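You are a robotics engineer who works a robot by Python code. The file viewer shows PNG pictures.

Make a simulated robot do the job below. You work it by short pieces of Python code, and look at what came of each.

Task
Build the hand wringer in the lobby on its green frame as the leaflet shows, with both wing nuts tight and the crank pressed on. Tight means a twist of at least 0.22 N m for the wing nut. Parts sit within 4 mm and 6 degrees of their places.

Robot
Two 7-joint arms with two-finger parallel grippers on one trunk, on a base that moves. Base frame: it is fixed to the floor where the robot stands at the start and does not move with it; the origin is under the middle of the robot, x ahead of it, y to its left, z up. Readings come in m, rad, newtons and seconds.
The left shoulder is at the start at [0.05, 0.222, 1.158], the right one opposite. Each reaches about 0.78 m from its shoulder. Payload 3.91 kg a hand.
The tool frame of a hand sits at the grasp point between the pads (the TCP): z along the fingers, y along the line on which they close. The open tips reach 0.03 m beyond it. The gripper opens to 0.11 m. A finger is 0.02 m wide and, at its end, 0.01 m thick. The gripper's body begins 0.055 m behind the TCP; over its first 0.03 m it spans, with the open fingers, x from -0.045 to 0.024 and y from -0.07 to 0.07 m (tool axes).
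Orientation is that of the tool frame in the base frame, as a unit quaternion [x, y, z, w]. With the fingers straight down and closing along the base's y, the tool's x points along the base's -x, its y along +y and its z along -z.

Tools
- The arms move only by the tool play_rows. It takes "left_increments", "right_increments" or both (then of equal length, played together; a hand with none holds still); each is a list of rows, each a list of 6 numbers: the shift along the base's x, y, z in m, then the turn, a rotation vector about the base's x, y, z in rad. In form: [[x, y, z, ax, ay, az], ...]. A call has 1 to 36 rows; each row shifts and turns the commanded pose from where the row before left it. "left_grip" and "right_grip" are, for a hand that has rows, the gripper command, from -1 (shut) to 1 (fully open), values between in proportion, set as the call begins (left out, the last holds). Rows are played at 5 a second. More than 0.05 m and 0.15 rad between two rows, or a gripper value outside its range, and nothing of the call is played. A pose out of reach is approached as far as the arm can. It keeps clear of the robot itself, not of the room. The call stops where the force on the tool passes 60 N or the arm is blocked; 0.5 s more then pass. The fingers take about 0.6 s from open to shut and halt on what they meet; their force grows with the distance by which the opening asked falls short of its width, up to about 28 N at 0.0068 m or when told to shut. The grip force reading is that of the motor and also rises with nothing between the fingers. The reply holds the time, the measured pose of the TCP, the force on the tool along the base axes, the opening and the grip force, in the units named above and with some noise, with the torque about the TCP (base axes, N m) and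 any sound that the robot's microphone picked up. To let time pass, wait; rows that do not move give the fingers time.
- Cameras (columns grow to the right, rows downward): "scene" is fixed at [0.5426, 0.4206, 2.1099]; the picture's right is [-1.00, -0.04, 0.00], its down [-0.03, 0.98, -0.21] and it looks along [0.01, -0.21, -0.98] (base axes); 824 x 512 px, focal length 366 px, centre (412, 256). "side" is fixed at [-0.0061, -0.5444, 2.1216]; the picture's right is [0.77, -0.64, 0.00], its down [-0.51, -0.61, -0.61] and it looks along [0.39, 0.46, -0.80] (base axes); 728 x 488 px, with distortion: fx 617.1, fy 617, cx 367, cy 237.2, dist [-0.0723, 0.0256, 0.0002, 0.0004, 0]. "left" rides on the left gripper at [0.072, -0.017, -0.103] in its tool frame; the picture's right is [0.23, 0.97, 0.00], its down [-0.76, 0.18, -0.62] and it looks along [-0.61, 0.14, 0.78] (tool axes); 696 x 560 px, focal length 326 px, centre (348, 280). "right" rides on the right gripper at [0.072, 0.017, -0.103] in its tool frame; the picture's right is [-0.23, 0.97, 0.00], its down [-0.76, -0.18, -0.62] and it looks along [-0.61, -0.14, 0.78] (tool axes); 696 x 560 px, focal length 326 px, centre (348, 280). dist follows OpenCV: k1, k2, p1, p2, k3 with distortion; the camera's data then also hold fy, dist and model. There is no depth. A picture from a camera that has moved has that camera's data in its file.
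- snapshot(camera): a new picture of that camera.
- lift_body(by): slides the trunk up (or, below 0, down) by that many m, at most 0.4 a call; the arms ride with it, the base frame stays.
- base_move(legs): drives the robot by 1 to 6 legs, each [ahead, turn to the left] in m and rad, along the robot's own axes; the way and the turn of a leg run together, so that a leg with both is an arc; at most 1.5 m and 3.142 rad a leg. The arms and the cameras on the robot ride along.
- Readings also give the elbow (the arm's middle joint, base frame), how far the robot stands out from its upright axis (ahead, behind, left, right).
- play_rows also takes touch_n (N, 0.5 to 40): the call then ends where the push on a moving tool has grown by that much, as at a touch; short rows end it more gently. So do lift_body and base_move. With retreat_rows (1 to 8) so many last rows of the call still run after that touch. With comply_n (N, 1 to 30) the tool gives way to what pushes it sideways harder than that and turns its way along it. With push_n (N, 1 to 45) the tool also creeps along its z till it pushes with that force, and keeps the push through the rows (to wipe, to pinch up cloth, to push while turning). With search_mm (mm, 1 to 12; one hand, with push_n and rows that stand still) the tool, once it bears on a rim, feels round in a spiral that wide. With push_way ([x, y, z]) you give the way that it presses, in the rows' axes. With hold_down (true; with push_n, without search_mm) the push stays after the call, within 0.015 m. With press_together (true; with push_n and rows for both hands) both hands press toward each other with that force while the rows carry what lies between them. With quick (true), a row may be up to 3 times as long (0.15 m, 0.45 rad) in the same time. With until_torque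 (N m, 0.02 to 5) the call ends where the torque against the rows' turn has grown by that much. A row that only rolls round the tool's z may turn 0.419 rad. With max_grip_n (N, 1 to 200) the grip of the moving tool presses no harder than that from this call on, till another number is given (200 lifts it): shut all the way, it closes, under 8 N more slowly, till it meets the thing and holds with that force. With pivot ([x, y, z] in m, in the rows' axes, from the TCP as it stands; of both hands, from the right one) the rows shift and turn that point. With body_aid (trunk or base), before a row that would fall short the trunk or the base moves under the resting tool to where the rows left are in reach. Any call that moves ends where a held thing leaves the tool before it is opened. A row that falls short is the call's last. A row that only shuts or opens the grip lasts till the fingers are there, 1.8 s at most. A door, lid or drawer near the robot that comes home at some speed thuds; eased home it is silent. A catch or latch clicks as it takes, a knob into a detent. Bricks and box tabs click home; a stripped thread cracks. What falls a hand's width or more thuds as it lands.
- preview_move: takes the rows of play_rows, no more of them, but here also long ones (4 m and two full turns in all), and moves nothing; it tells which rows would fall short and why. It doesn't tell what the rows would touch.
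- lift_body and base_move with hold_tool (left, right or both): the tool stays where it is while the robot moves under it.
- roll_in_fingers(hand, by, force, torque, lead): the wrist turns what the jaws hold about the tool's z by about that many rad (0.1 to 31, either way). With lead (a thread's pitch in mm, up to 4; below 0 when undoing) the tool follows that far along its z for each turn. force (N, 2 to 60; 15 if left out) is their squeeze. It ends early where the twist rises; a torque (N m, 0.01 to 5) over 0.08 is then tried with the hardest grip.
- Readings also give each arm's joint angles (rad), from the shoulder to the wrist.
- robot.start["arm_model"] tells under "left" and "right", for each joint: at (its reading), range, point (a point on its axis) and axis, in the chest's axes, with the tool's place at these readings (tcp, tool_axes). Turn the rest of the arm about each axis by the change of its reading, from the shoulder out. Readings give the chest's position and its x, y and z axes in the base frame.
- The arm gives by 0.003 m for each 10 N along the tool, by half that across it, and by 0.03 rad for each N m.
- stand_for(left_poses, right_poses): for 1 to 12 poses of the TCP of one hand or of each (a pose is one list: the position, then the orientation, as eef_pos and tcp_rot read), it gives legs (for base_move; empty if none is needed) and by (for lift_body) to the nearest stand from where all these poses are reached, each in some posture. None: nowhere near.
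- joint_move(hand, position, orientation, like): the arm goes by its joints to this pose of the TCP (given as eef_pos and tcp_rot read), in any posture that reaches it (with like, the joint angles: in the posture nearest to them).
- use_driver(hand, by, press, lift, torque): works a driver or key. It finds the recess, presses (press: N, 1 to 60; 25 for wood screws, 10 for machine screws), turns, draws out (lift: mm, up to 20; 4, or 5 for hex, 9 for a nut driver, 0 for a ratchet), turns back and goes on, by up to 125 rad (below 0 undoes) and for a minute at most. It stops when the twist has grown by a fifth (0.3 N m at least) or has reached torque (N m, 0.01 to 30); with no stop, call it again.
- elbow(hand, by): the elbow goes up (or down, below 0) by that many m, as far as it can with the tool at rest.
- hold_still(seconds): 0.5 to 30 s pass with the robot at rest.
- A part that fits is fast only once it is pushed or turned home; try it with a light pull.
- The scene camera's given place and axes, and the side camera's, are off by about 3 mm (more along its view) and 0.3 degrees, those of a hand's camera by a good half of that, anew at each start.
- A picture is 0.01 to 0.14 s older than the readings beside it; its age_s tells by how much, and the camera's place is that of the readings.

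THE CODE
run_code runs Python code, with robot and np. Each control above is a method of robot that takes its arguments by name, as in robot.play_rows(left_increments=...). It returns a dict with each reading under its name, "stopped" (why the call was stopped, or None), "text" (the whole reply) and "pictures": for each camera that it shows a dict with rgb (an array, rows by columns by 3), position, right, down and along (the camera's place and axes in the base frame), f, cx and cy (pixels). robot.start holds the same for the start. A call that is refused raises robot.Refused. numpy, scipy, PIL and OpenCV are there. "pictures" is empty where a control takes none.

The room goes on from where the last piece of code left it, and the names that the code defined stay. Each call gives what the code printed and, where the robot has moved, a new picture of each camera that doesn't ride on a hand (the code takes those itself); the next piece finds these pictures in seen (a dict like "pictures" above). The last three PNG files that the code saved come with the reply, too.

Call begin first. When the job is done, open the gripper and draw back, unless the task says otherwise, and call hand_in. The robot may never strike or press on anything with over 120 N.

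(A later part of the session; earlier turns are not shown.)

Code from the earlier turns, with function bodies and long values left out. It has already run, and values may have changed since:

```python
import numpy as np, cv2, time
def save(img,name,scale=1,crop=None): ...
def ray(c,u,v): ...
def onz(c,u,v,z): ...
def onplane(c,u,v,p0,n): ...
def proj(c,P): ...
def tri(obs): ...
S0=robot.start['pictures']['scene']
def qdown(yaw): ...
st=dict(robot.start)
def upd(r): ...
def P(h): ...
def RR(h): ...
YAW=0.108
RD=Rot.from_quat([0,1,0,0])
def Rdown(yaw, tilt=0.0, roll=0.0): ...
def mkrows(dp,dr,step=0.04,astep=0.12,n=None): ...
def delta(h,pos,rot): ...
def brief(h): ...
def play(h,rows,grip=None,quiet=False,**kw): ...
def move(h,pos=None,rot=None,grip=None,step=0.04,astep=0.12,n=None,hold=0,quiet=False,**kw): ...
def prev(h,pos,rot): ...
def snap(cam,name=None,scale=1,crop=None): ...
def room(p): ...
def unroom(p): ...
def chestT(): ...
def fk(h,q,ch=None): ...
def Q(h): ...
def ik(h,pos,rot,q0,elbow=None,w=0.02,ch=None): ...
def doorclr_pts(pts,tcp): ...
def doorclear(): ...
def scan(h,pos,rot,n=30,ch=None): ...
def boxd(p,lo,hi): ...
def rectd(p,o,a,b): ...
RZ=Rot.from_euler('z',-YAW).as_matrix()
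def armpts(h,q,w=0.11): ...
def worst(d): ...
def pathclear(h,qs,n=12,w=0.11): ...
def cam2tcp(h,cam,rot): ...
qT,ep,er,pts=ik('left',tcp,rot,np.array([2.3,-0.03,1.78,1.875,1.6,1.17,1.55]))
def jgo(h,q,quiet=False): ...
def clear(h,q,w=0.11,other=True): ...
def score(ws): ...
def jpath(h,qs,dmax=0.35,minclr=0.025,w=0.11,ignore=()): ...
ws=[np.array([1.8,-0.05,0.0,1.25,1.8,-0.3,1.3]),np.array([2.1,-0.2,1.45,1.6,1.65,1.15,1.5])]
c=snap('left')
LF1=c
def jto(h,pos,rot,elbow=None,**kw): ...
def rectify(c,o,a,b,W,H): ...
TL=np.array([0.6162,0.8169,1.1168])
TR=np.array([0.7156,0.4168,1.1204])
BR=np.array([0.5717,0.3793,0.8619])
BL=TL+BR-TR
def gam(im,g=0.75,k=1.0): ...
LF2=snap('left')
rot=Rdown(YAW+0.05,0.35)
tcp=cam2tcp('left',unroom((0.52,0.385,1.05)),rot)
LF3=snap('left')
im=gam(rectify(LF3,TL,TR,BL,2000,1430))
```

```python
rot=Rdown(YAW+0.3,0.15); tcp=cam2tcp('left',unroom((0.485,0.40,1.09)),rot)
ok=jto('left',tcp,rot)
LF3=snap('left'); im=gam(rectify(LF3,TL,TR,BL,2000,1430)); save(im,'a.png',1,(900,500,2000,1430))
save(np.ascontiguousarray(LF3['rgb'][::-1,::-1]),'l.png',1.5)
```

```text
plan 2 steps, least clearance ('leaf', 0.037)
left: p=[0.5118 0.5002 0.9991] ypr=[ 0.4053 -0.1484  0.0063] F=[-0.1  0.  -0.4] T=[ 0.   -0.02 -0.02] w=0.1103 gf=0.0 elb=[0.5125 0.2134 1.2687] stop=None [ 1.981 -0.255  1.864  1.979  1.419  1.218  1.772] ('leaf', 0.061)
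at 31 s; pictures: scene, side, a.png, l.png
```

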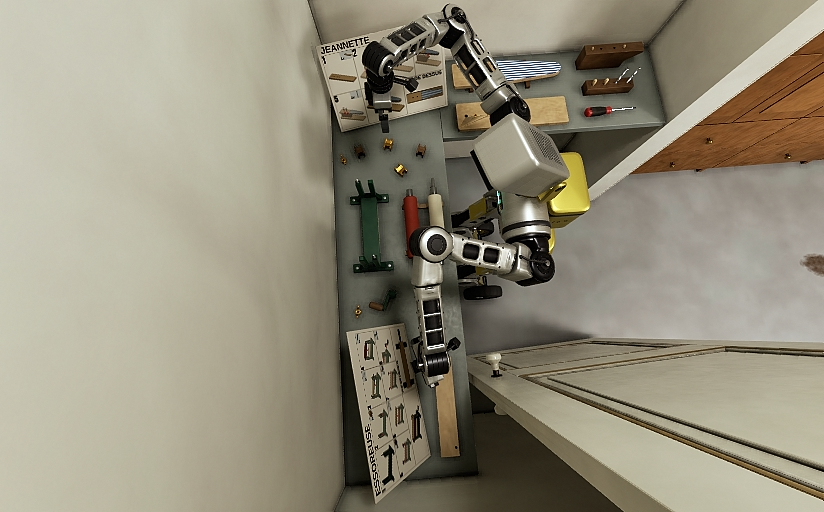

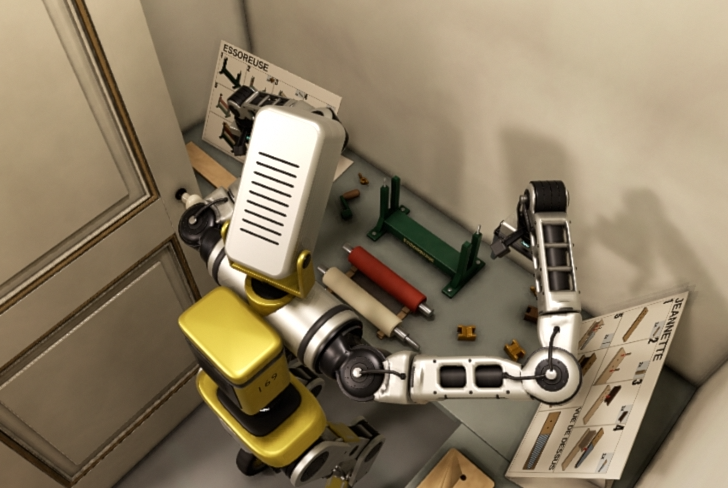

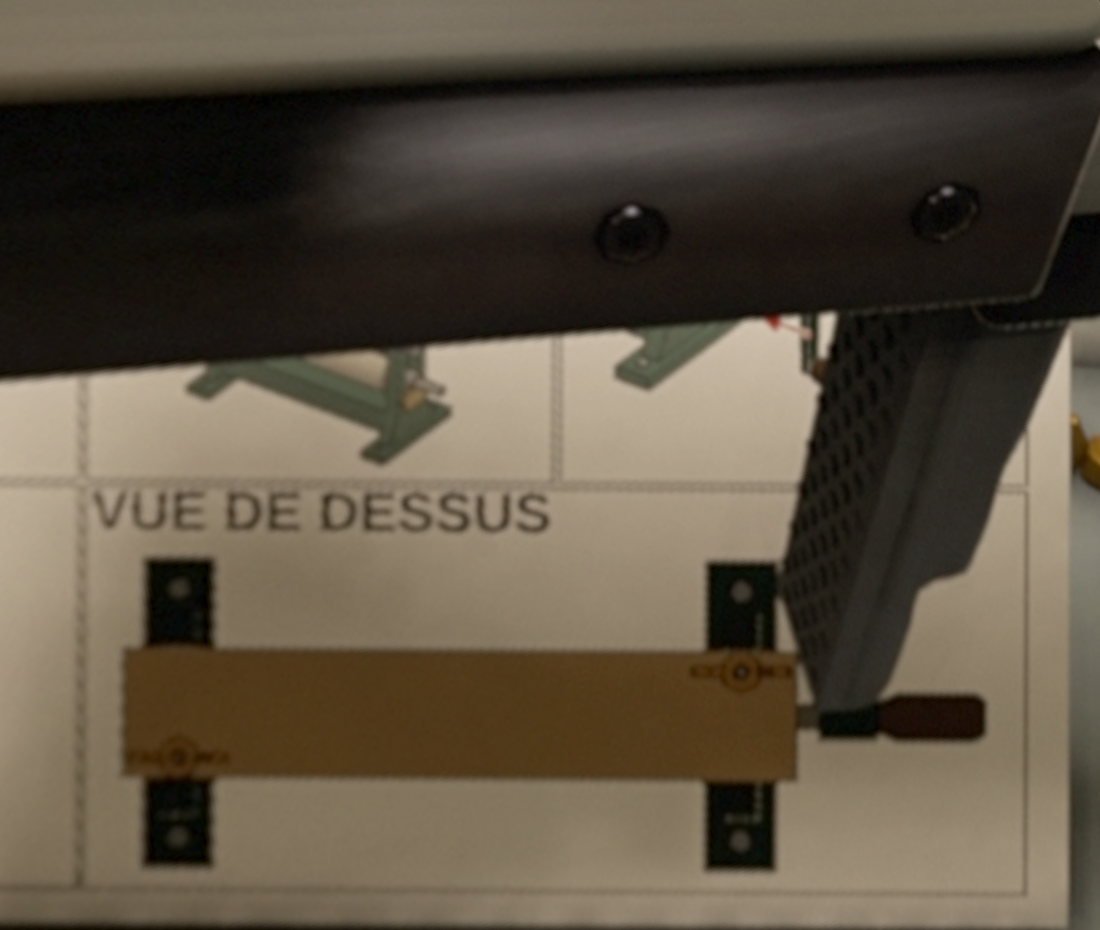

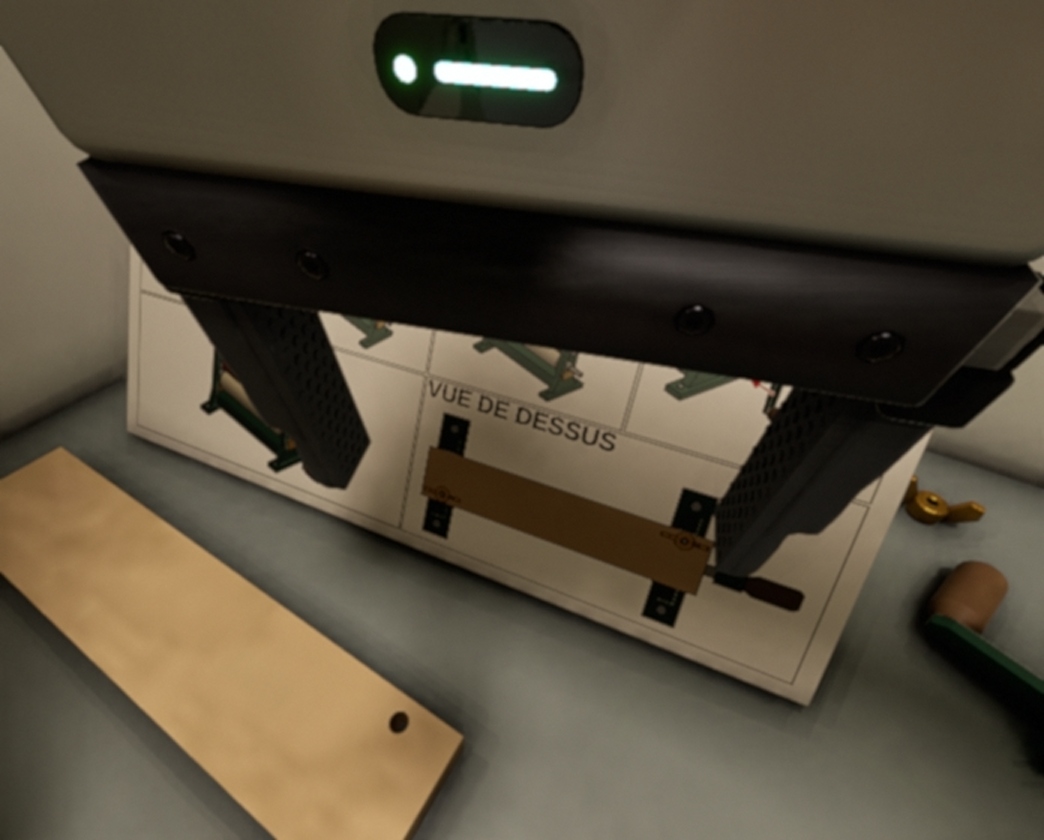

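```python
V={}
def look(h,key,name=None,scale=1.6,flip=True):
    c=snap(h); c['tcp']=P(h); c['R']=RR(h); V[key]=c
    if name:
        im=c['rgb'][:360]
        save(gam(im,0.8),name,scale)
    return c
move('right',unroom([0.54,-0.30,0.99]),Rdown(YAW),hold=1); look('right','b1','a.png',2)
move('right',unroom([0.70,-0.29,0.97]),Rdown(YAW),hold=1); look('right','b2','b.png',2)
print(clear('right',Q('right')))
```

```text
right: p=[ 0.5675 -0.2402  0.9917] ypr=[ 0.108   0.0001 -0.002 ] F=[0.  1.  0.5] T=[ 0.01  0.   -0.03] w=0.1099 gf=0.0 elb=[ 0.4032 -0.4788  1.1742] stop=None
   >> right joints allow a turn about the tool's z of: [5.236, -0.698]
right: p=[ 0.7289 -0.2133  0.9674] ypr=[0.108  0.002  0.0001] F=[-0.2  0.   0.8] T=[-0.02 -0.01 -0.01] w=0.1099 gf=0.1 elb=[ 0.5048 -0.3971  1.1847] stop=None
   >> right joints allow a turn about the tool's z of: [5.411, -0.524]
{'door': 0.698, 'knob': 0.646, 'wall': 0.078, 'rwall': 0.182, 'lwall': 0.991, 'table': 0.08, 'leaf': 0.543, 'leafJ': 0.094, 'frame': 0.069, 'other': 0.353, 'head': 0.276}
at 34 s; pictures: scene, side, a.png, b.png
```

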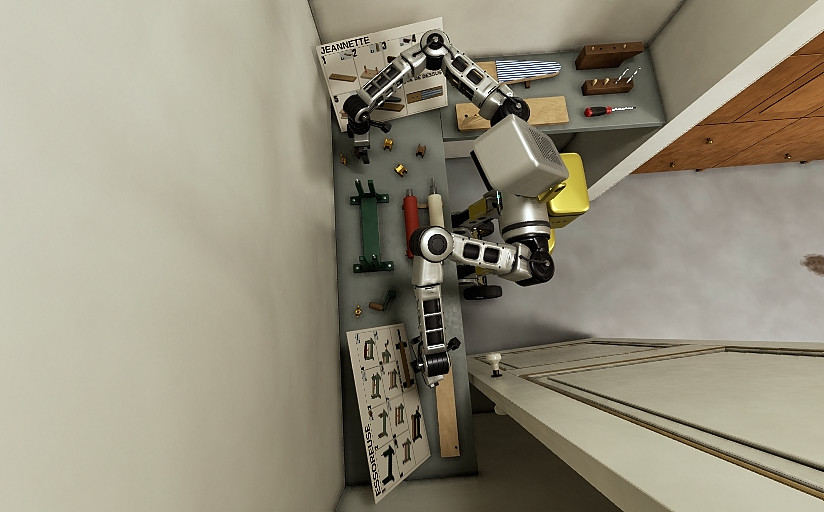

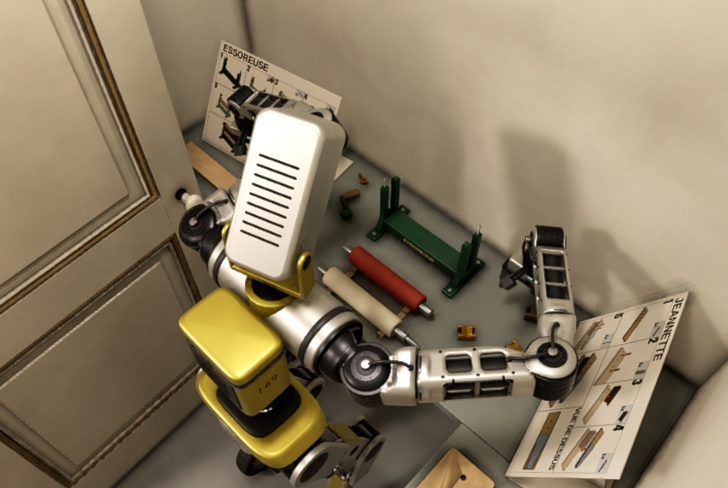

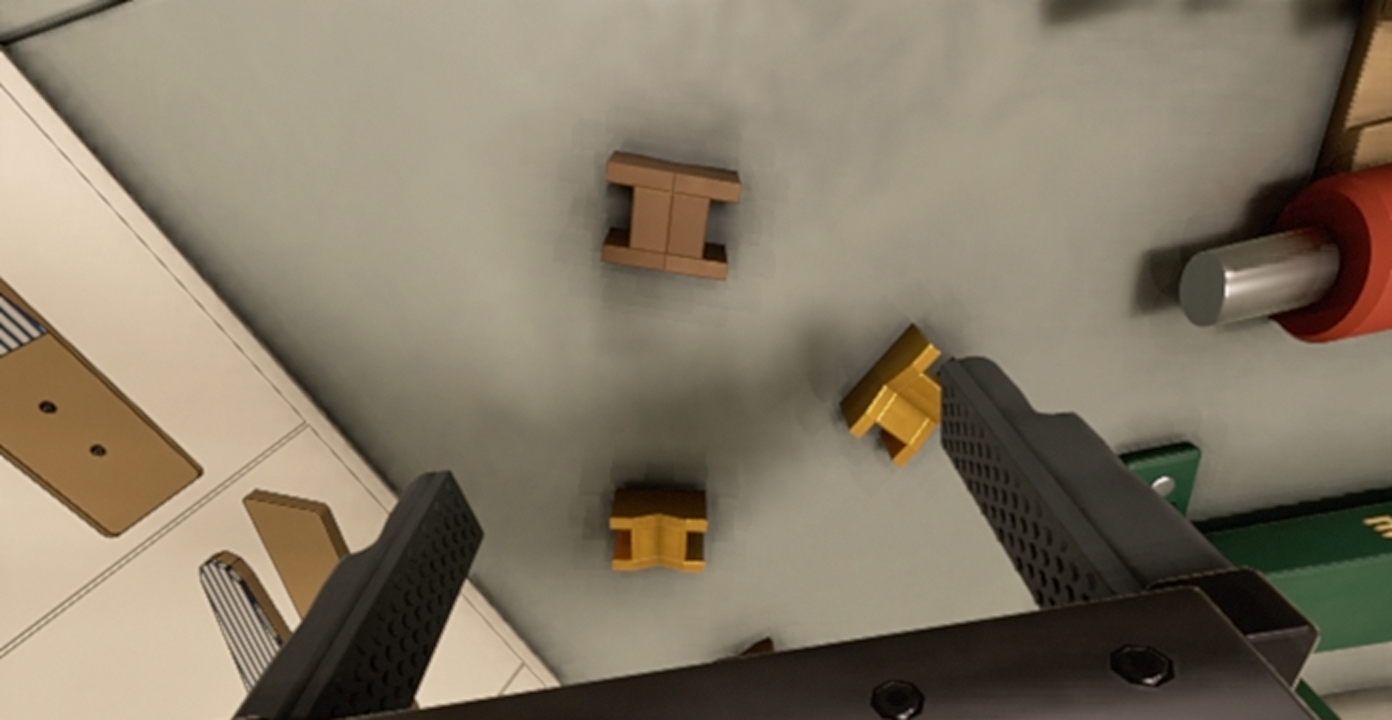

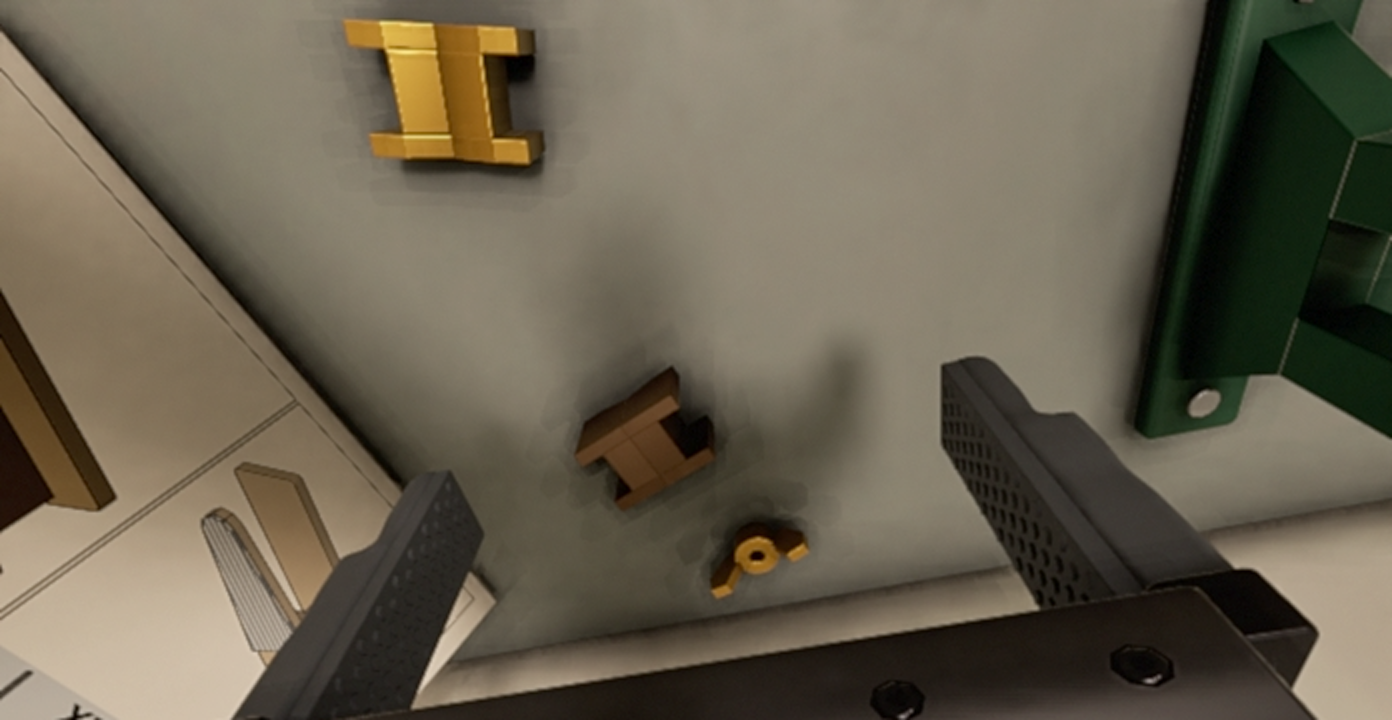

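```python
move('right',unroom([0.66,-0.27,1.12]),Rdown(YAW),quiet=True)
move('right',unroom([0.66,-0.26,1.03]),Rdown(YAW+1.2,0.35),hold=1); look('right','f1','a.png',2); print(worst(clear('right',Q('right'))))
move('right',unroom([0.66,-0.25,1.12]),Rdown(YAW+0.6,0.1),quiet=True)
move('right',unroom([0.69,-0.135,1.10]),Rdown(YAW),hold=1); look('right','f2','b.png',2); print(worst(clear('right',Q('right'))))
move('right',unroom([0.60,-0.135,1.03]),Rdown(YAW,0.35),hold=1); look('right','f3','c.png',2); print(worst(clear('right',Q('right'))))
```

```text
right: p=[ 0.6849 -0.1948  1.0683] ypr=[ 0.763  -0.1947  0.0603] F=[-0.3 -0.8  0.2] T=[-0.04  0.   -0.01] w=0.1099 gf=0.1 elb=[ 0.4823 -0.4273  1.1593] stop=None
   >> right hand out of reach, approached as far as the arm can: row 7 (row 7: joint 7 at its end (1 is at the shoulder); short by 0.007 m and 0.105 rad) | right joints allow a turn about the tool's z of: [5.934, 0.0]
('frame', 0.071)
right: p=[ 0.7004 -0.0611  1.0991] ypr=[0.108  0.0018 0.0041] F=[-0.2  0.5 -0.1] T=[0.03 0.   0.01] w=0.1099 gf=0.1 elb=[ 0.5568 -0.3008  1.222 ] stop=None
   >> right joints allow a turn about the tool's z of: [5.236, -0.873]
('frame', 0.038)
right: p=[ 0.6102 -0.0711  1.0294] ypr=[ 0.1012 -0.3505  0.0024] F=[ 0.  -0.6  0.2] T=[-0.02  0.03  0.04] w=0.1099 gf=0.1 elb=[ 0.5267 -0.3655  1.1992] stop=None
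   >> right joints allow a turn about the tool's z of: [4.712, -1.222]
('frame', 0.051)
at 42 s; pictures: scene, side, a.png, b.png, c.png
```

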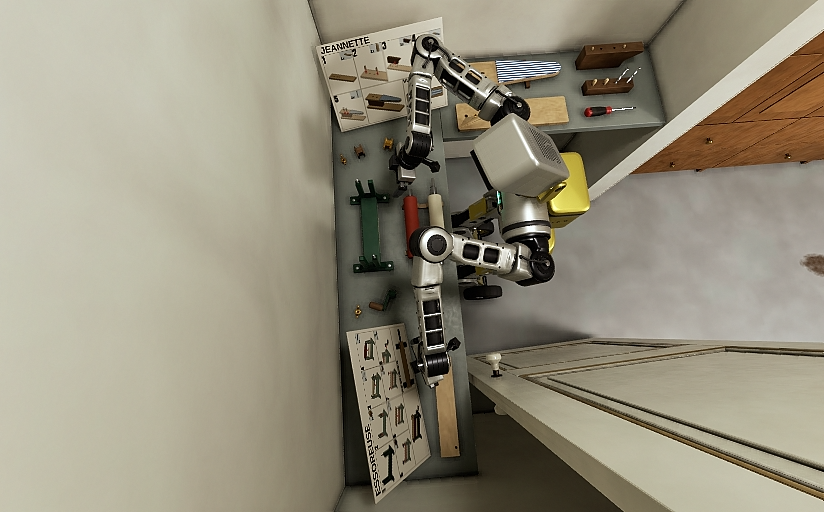

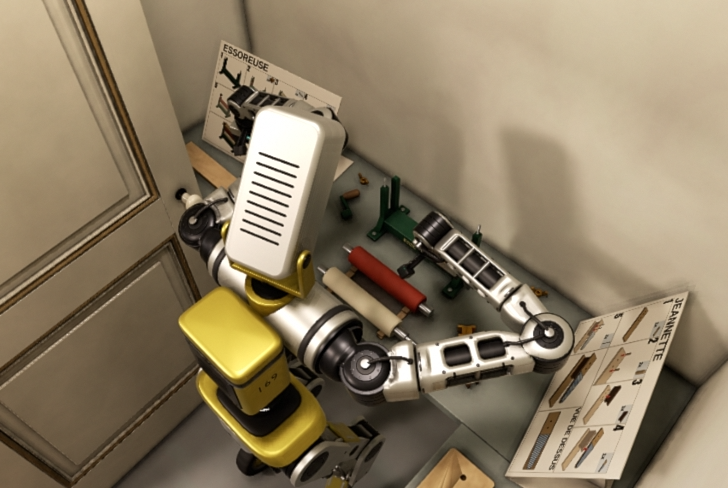

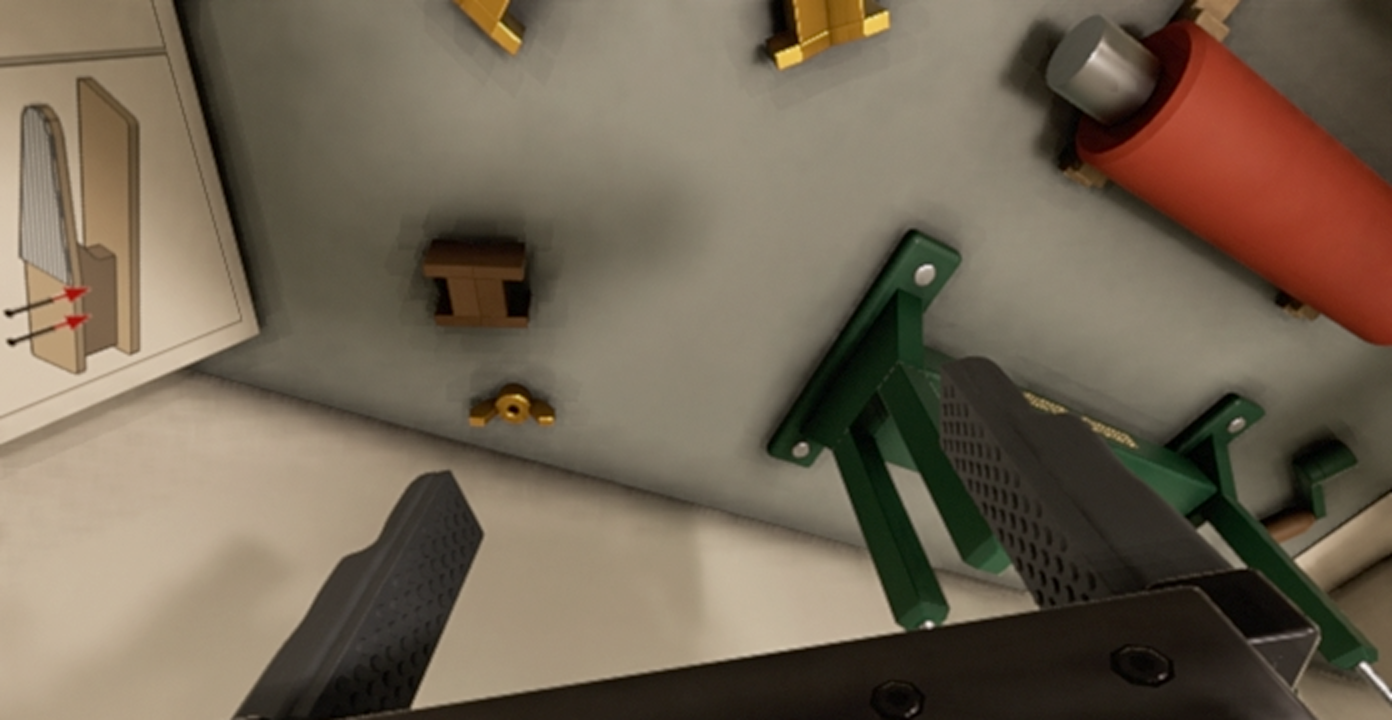

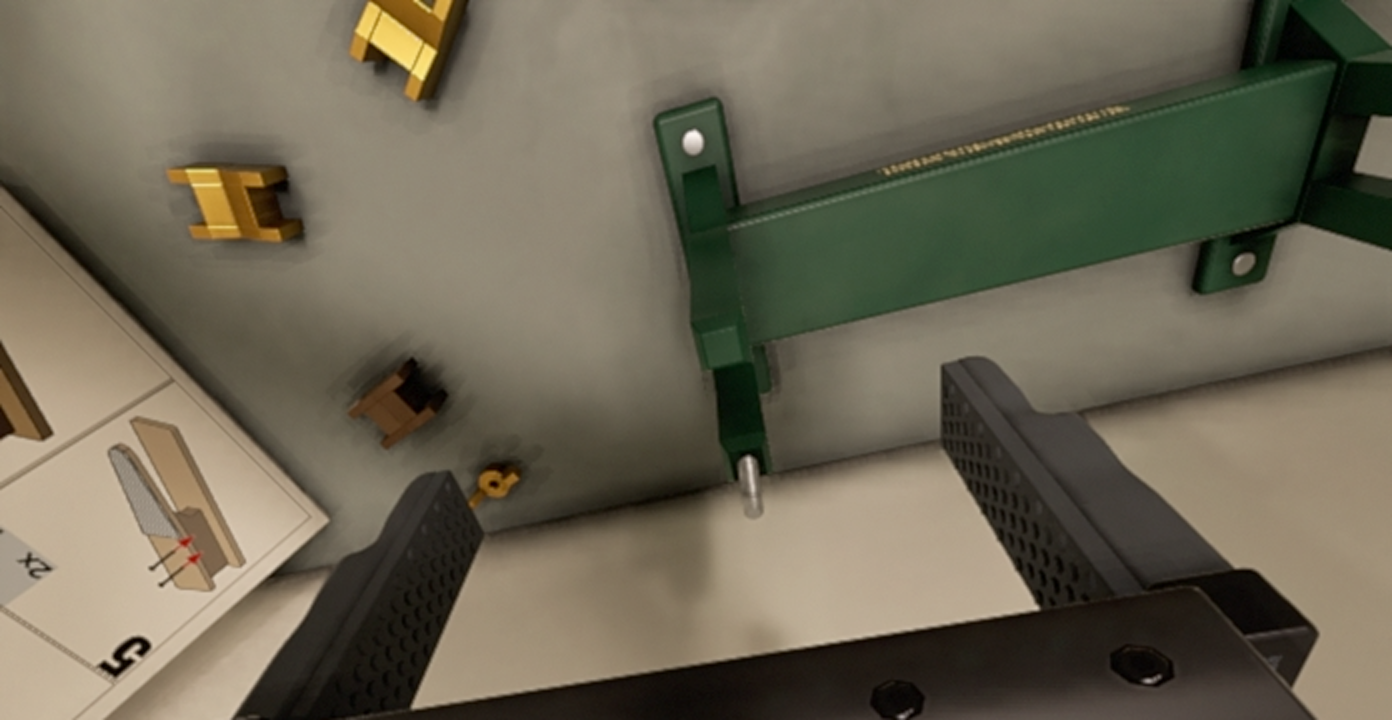

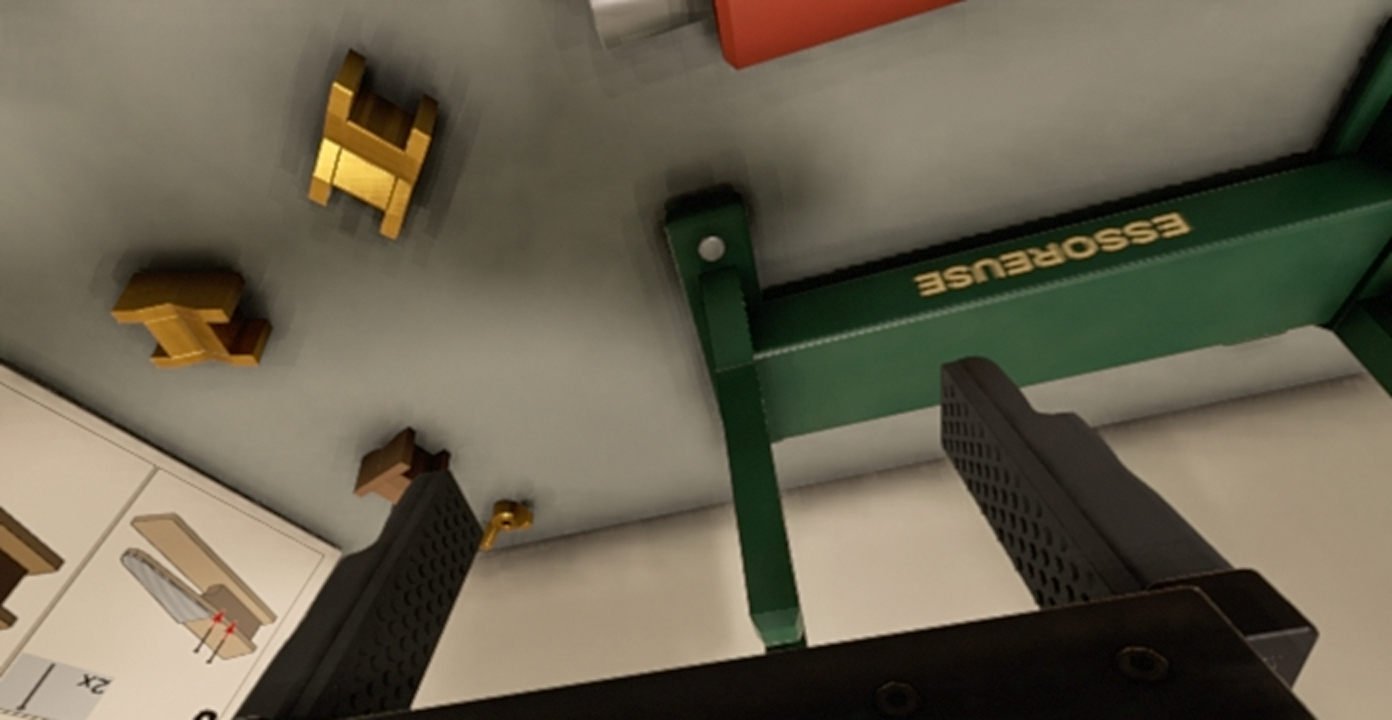

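```python
for n,(u,v) in dict(bar1=(433.5,357.5),bar2=(451,356.5),bar3=(460,456),bar4=(441,457)).items(): print(n,room(onz(S0,u,v,0.868)))
rot=Rdown(YAW+np.pi/2,0.0); tcp=unroom((0.505,0.53,1.02))
q,ep,er,pts=ik('left',tcp,rot,Q('left')+[0,0.2,0,0,0,0,0.9],unroom((0.53,0.33,1.3))); print(q,ep,er,room(pts[3]),clear('left',q))
rot=Rdown(YAW+np.pi/2,0.2); tcp=unroom((0.505,0.56,1.0))
q2,ep,er,pts=ik('left',tcp,rot,q,unroom((0.53,0.33,1.3))); print(q2,ep,er,room(pts[3]),clear('left',q2))
rot=Rdown(YAW-np.pi/2,0.0); tcp=unroom((0.505,0.56,1.0))
q3,ep,er,pts=ik('left',tcp,rot,q-[0,0,0,0,0,0,3.14],unroom((0.53,0.33,1.3))); print(q3,ep,er,room(pts[3]),clear('left',q3))
```

```text
bar1 [0.5195 0.4342 0.868 ]
bar2 [0.462  0.4352 0.868 ]
bar3 [0.4625 0.7344 0.868 ]
bar4 [0.5216 0.733  0.868 ]
[1.9541 0.0553 1.7121 1.75   1.2147 1.3538 2.972 ] 5.814154747798748e-05 0.0002143923940359626 [0.5342 0.2481 1.2652] {'door': 0.032, 'knob': 0.082, 'wall': 0.229, 'rwall': 0.862, 'lwall': 0.2, 'table': 0.133, 'leaf': 0.069, 'leafJ': 0.722, 'frame': 0.228, 'other': 0.272, 'head': 0.162}
[2.0096 0.0619 1.8307 1.7897 1.2156 1.0222 2.972 ] 5.188650973931019e-05 0.0001989533724575548 [0.5286 0.2495 1.2781] {'door': 0.032, 'knob': 0.104, 'wall': 0.234, 'rwall': 0.862, 'lwall': 0.186, 'table': 0.113, 'leaf': 0.055, 'leafJ': 0.724, 'frame': 0.242, 'other': 0.276, 'head': 0.159}
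[ 2.1054  0.2094  1.8921  1.6434  1.03    1.151  -0.0779] 1.2733875691818649e-05 2.5681913384522093e-05 [0.5088 0.2922 1.298 ] {'door': 0.032, 'knob': 0.102, 'wall': 0.253, 'rwall': 0.869, 'lwall': 0.117, 'table': 0.113, 'leaf': 0.056, 'leafJ': 0.731, 'frame': 0.284, 'other': 0.313, 'head': 0.176}
at 42 s; pictures: none, as the robot has not moved
```

```python
qa,_,_,_=ik('left',unroom((0.55,0.46,1.05)),Rdown(YAW+0.2,0.05),Q('left'))
qb,_,_,_=ik('left',unroom((0.55,0.46,1.05)),Rdown(YAW-np.pi/2,0.0),qa-[0,0,0,0,0,0,1.8])
qc,_,_,_=ik('left',unroom((0.52,0.60,1.04)),Rdown(YAW-np.pi/2,0.0),q3,unroom((0.51,0.33,1.3)))
ok=jpath('left',[qa,qb,qc])
if ok: look('left','bar1','a.png',2)
```

```text
plan 8 steps, least clearance ('door', 0.044)
left: p=[0.452  0.6547 1.0378] ypr=[-1.4633  0.0028  0.0002] F=[ 0.3  0.  -0.5] T=[ 0.05 -0.01 -0.01] w=0.1103 gf=0.1 elb=[0.4668 0.3713 1.2855] stop=None [ 2.08   0.305  1.791  1.391  1.007  1.325 -0.002] ('leaf', 0.057)
at 50 s; pictures: scene, side, a.png
```

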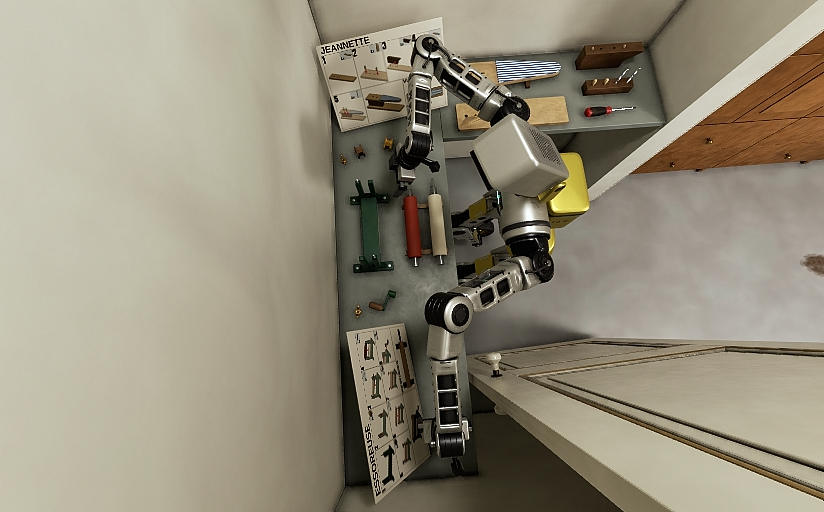

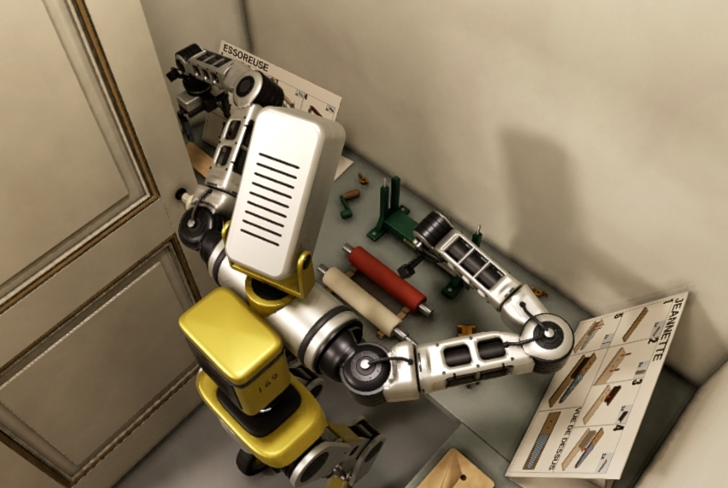

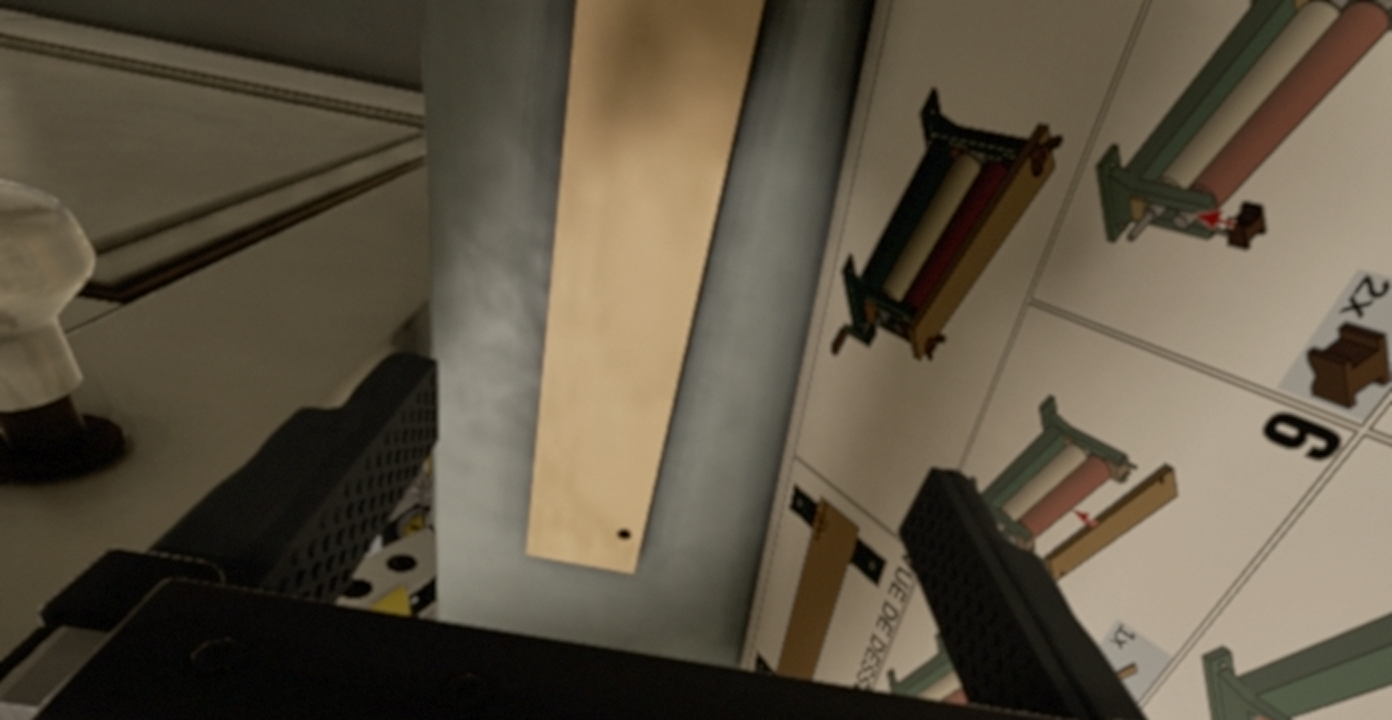

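```python
def ymove(h,posr,yaw,tilt=0.0,roll=0.0,grip=None,hold=1,quiet=False,**kw):
    # move with yaw interpolated explicitly (may exceed pi); posr in room axes
    e=(RR(h)*RD.inv()).as_euler('ZYX'); y0=e[0]-YAW
    y0=y0+2*np.pi*np.round((CY[h]-y0)/(2*np.pi)); a0=np.array([y0,-e[1],e[2]]); a1=np.array([yaw,tilt,roll])
    p0=P(h); p1=unroom(posr)
    step=kw.pop('step',0.04)
    n=int(max(1,np.ceil(np.linalg.norm(p1-p0)/step),np.ceil(np.linalg.norm(a1-a0)/0.13)))
    rows=[];Rp=RR(h)
    for i in range(n):
        a=a0+(a1-a0)*(i+1)/n; Rn=Rdown(YAW+a[0],a[1],a[2])
        rows.append(list(map(float,np.r_[(p1-p0)/n,(Rn*Rp.inv()).as_rotvec()]))); Rp=Rn
    rows+=[[0.0]*6]*hold
    while rows:
        r=play(h,rows[:36],grip,True,**kw); rows=rows[36:]
        if r['stopped']: break
    e=(RR(h)*RD.inv()).as_euler('ZYX'); y=e[0]-YAW; CY[h]=y+2*np.pi*np.round((yaw-y)/(2*np.pi))
    if not quiet or r['stopped'] or 'out of reach' in r['text']: rep(h,r)
    return r
def rep(h,r=None):
    e=(RR(h)*RD.inv()).as_euler('ZYX')
    F=RZ@np.array(st[h+'_wrist_force']); T=RZ@np.array(st[h+'_wrist_torque'])
    print(f"{h} room p={room(P(h))} yaw={e[0]-YAW:.3f} tilt={-e[1]:.3f} roll={e[2]:.3f} F={np.round(F,1)} T={np.round(T,2)} w={st[h+'_gripper_width']:.4f} gf={st[h+'_gripper_force']} stop={st['stopped']} clr={worst(clear(h,Q(h),st[h+'_gripper_width']))}")
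    if r is not None:
        extra=[ln for ln in r['text'].split('\n') if not ln.startswith(('left_','right_','t:','trunk travel','robot x','stands out','chest ','left joints','right joints'))]
        if extra: print('   >>',' | '.join(extra))
CY={'right':0.0,'left':-np.pi/2}
ymove('right',[0.60,-0.135,1.11],0,0.1,quiet=True)
ymove('right',[0.67,0.10,1.10],0,0.1); look('right','f4','a.png',2)
ymove('right',[0.69,-0.06,1.10],-np.pi/2,0.0); look('right','f5','b.png',2)
ymove('right',[0.69,-0.135,1.10],-np.pi,0.0); look('right','f6','c.png',2)
print(Q('right'))
```

```text
right room p=[0.6704 0.1027 1.1013] yaw=0.002 tilt=0.104 roll=-0.004 F=[ 0.3 -0.4  0.3] T=[ 0.03 -0.03 -0.01] w=0.1099 gf=0.1 stop=None clr=('frame', 0.038)
right room p=[ 0.6886 -0.0621  1.0977] yaw=-1.578 tilt=-0.004 roll=0.002 F=[ 0.4 -0.2  0.4] T=[-0.01  0.    0.  ] w=0.1099 gf=0.1 stop=None clr=('frame', 0.038)
right room p=[ 0.6895 -0.1356  1.1008] yaw=-3.144 tilt=0.008 roll=-0.002 F=[ 0.4 -0.1  0. ] T=[ 0.03  0.02 -0.01] w=0.1099 gf=0.2 stop=None clr=('wall', 0.039)
[ 1.986  0.501 -1.738  1.468 -1.208  1.646  0.953]
at 59 s; pictures: scene, side, a.png, b.png, c.png
```

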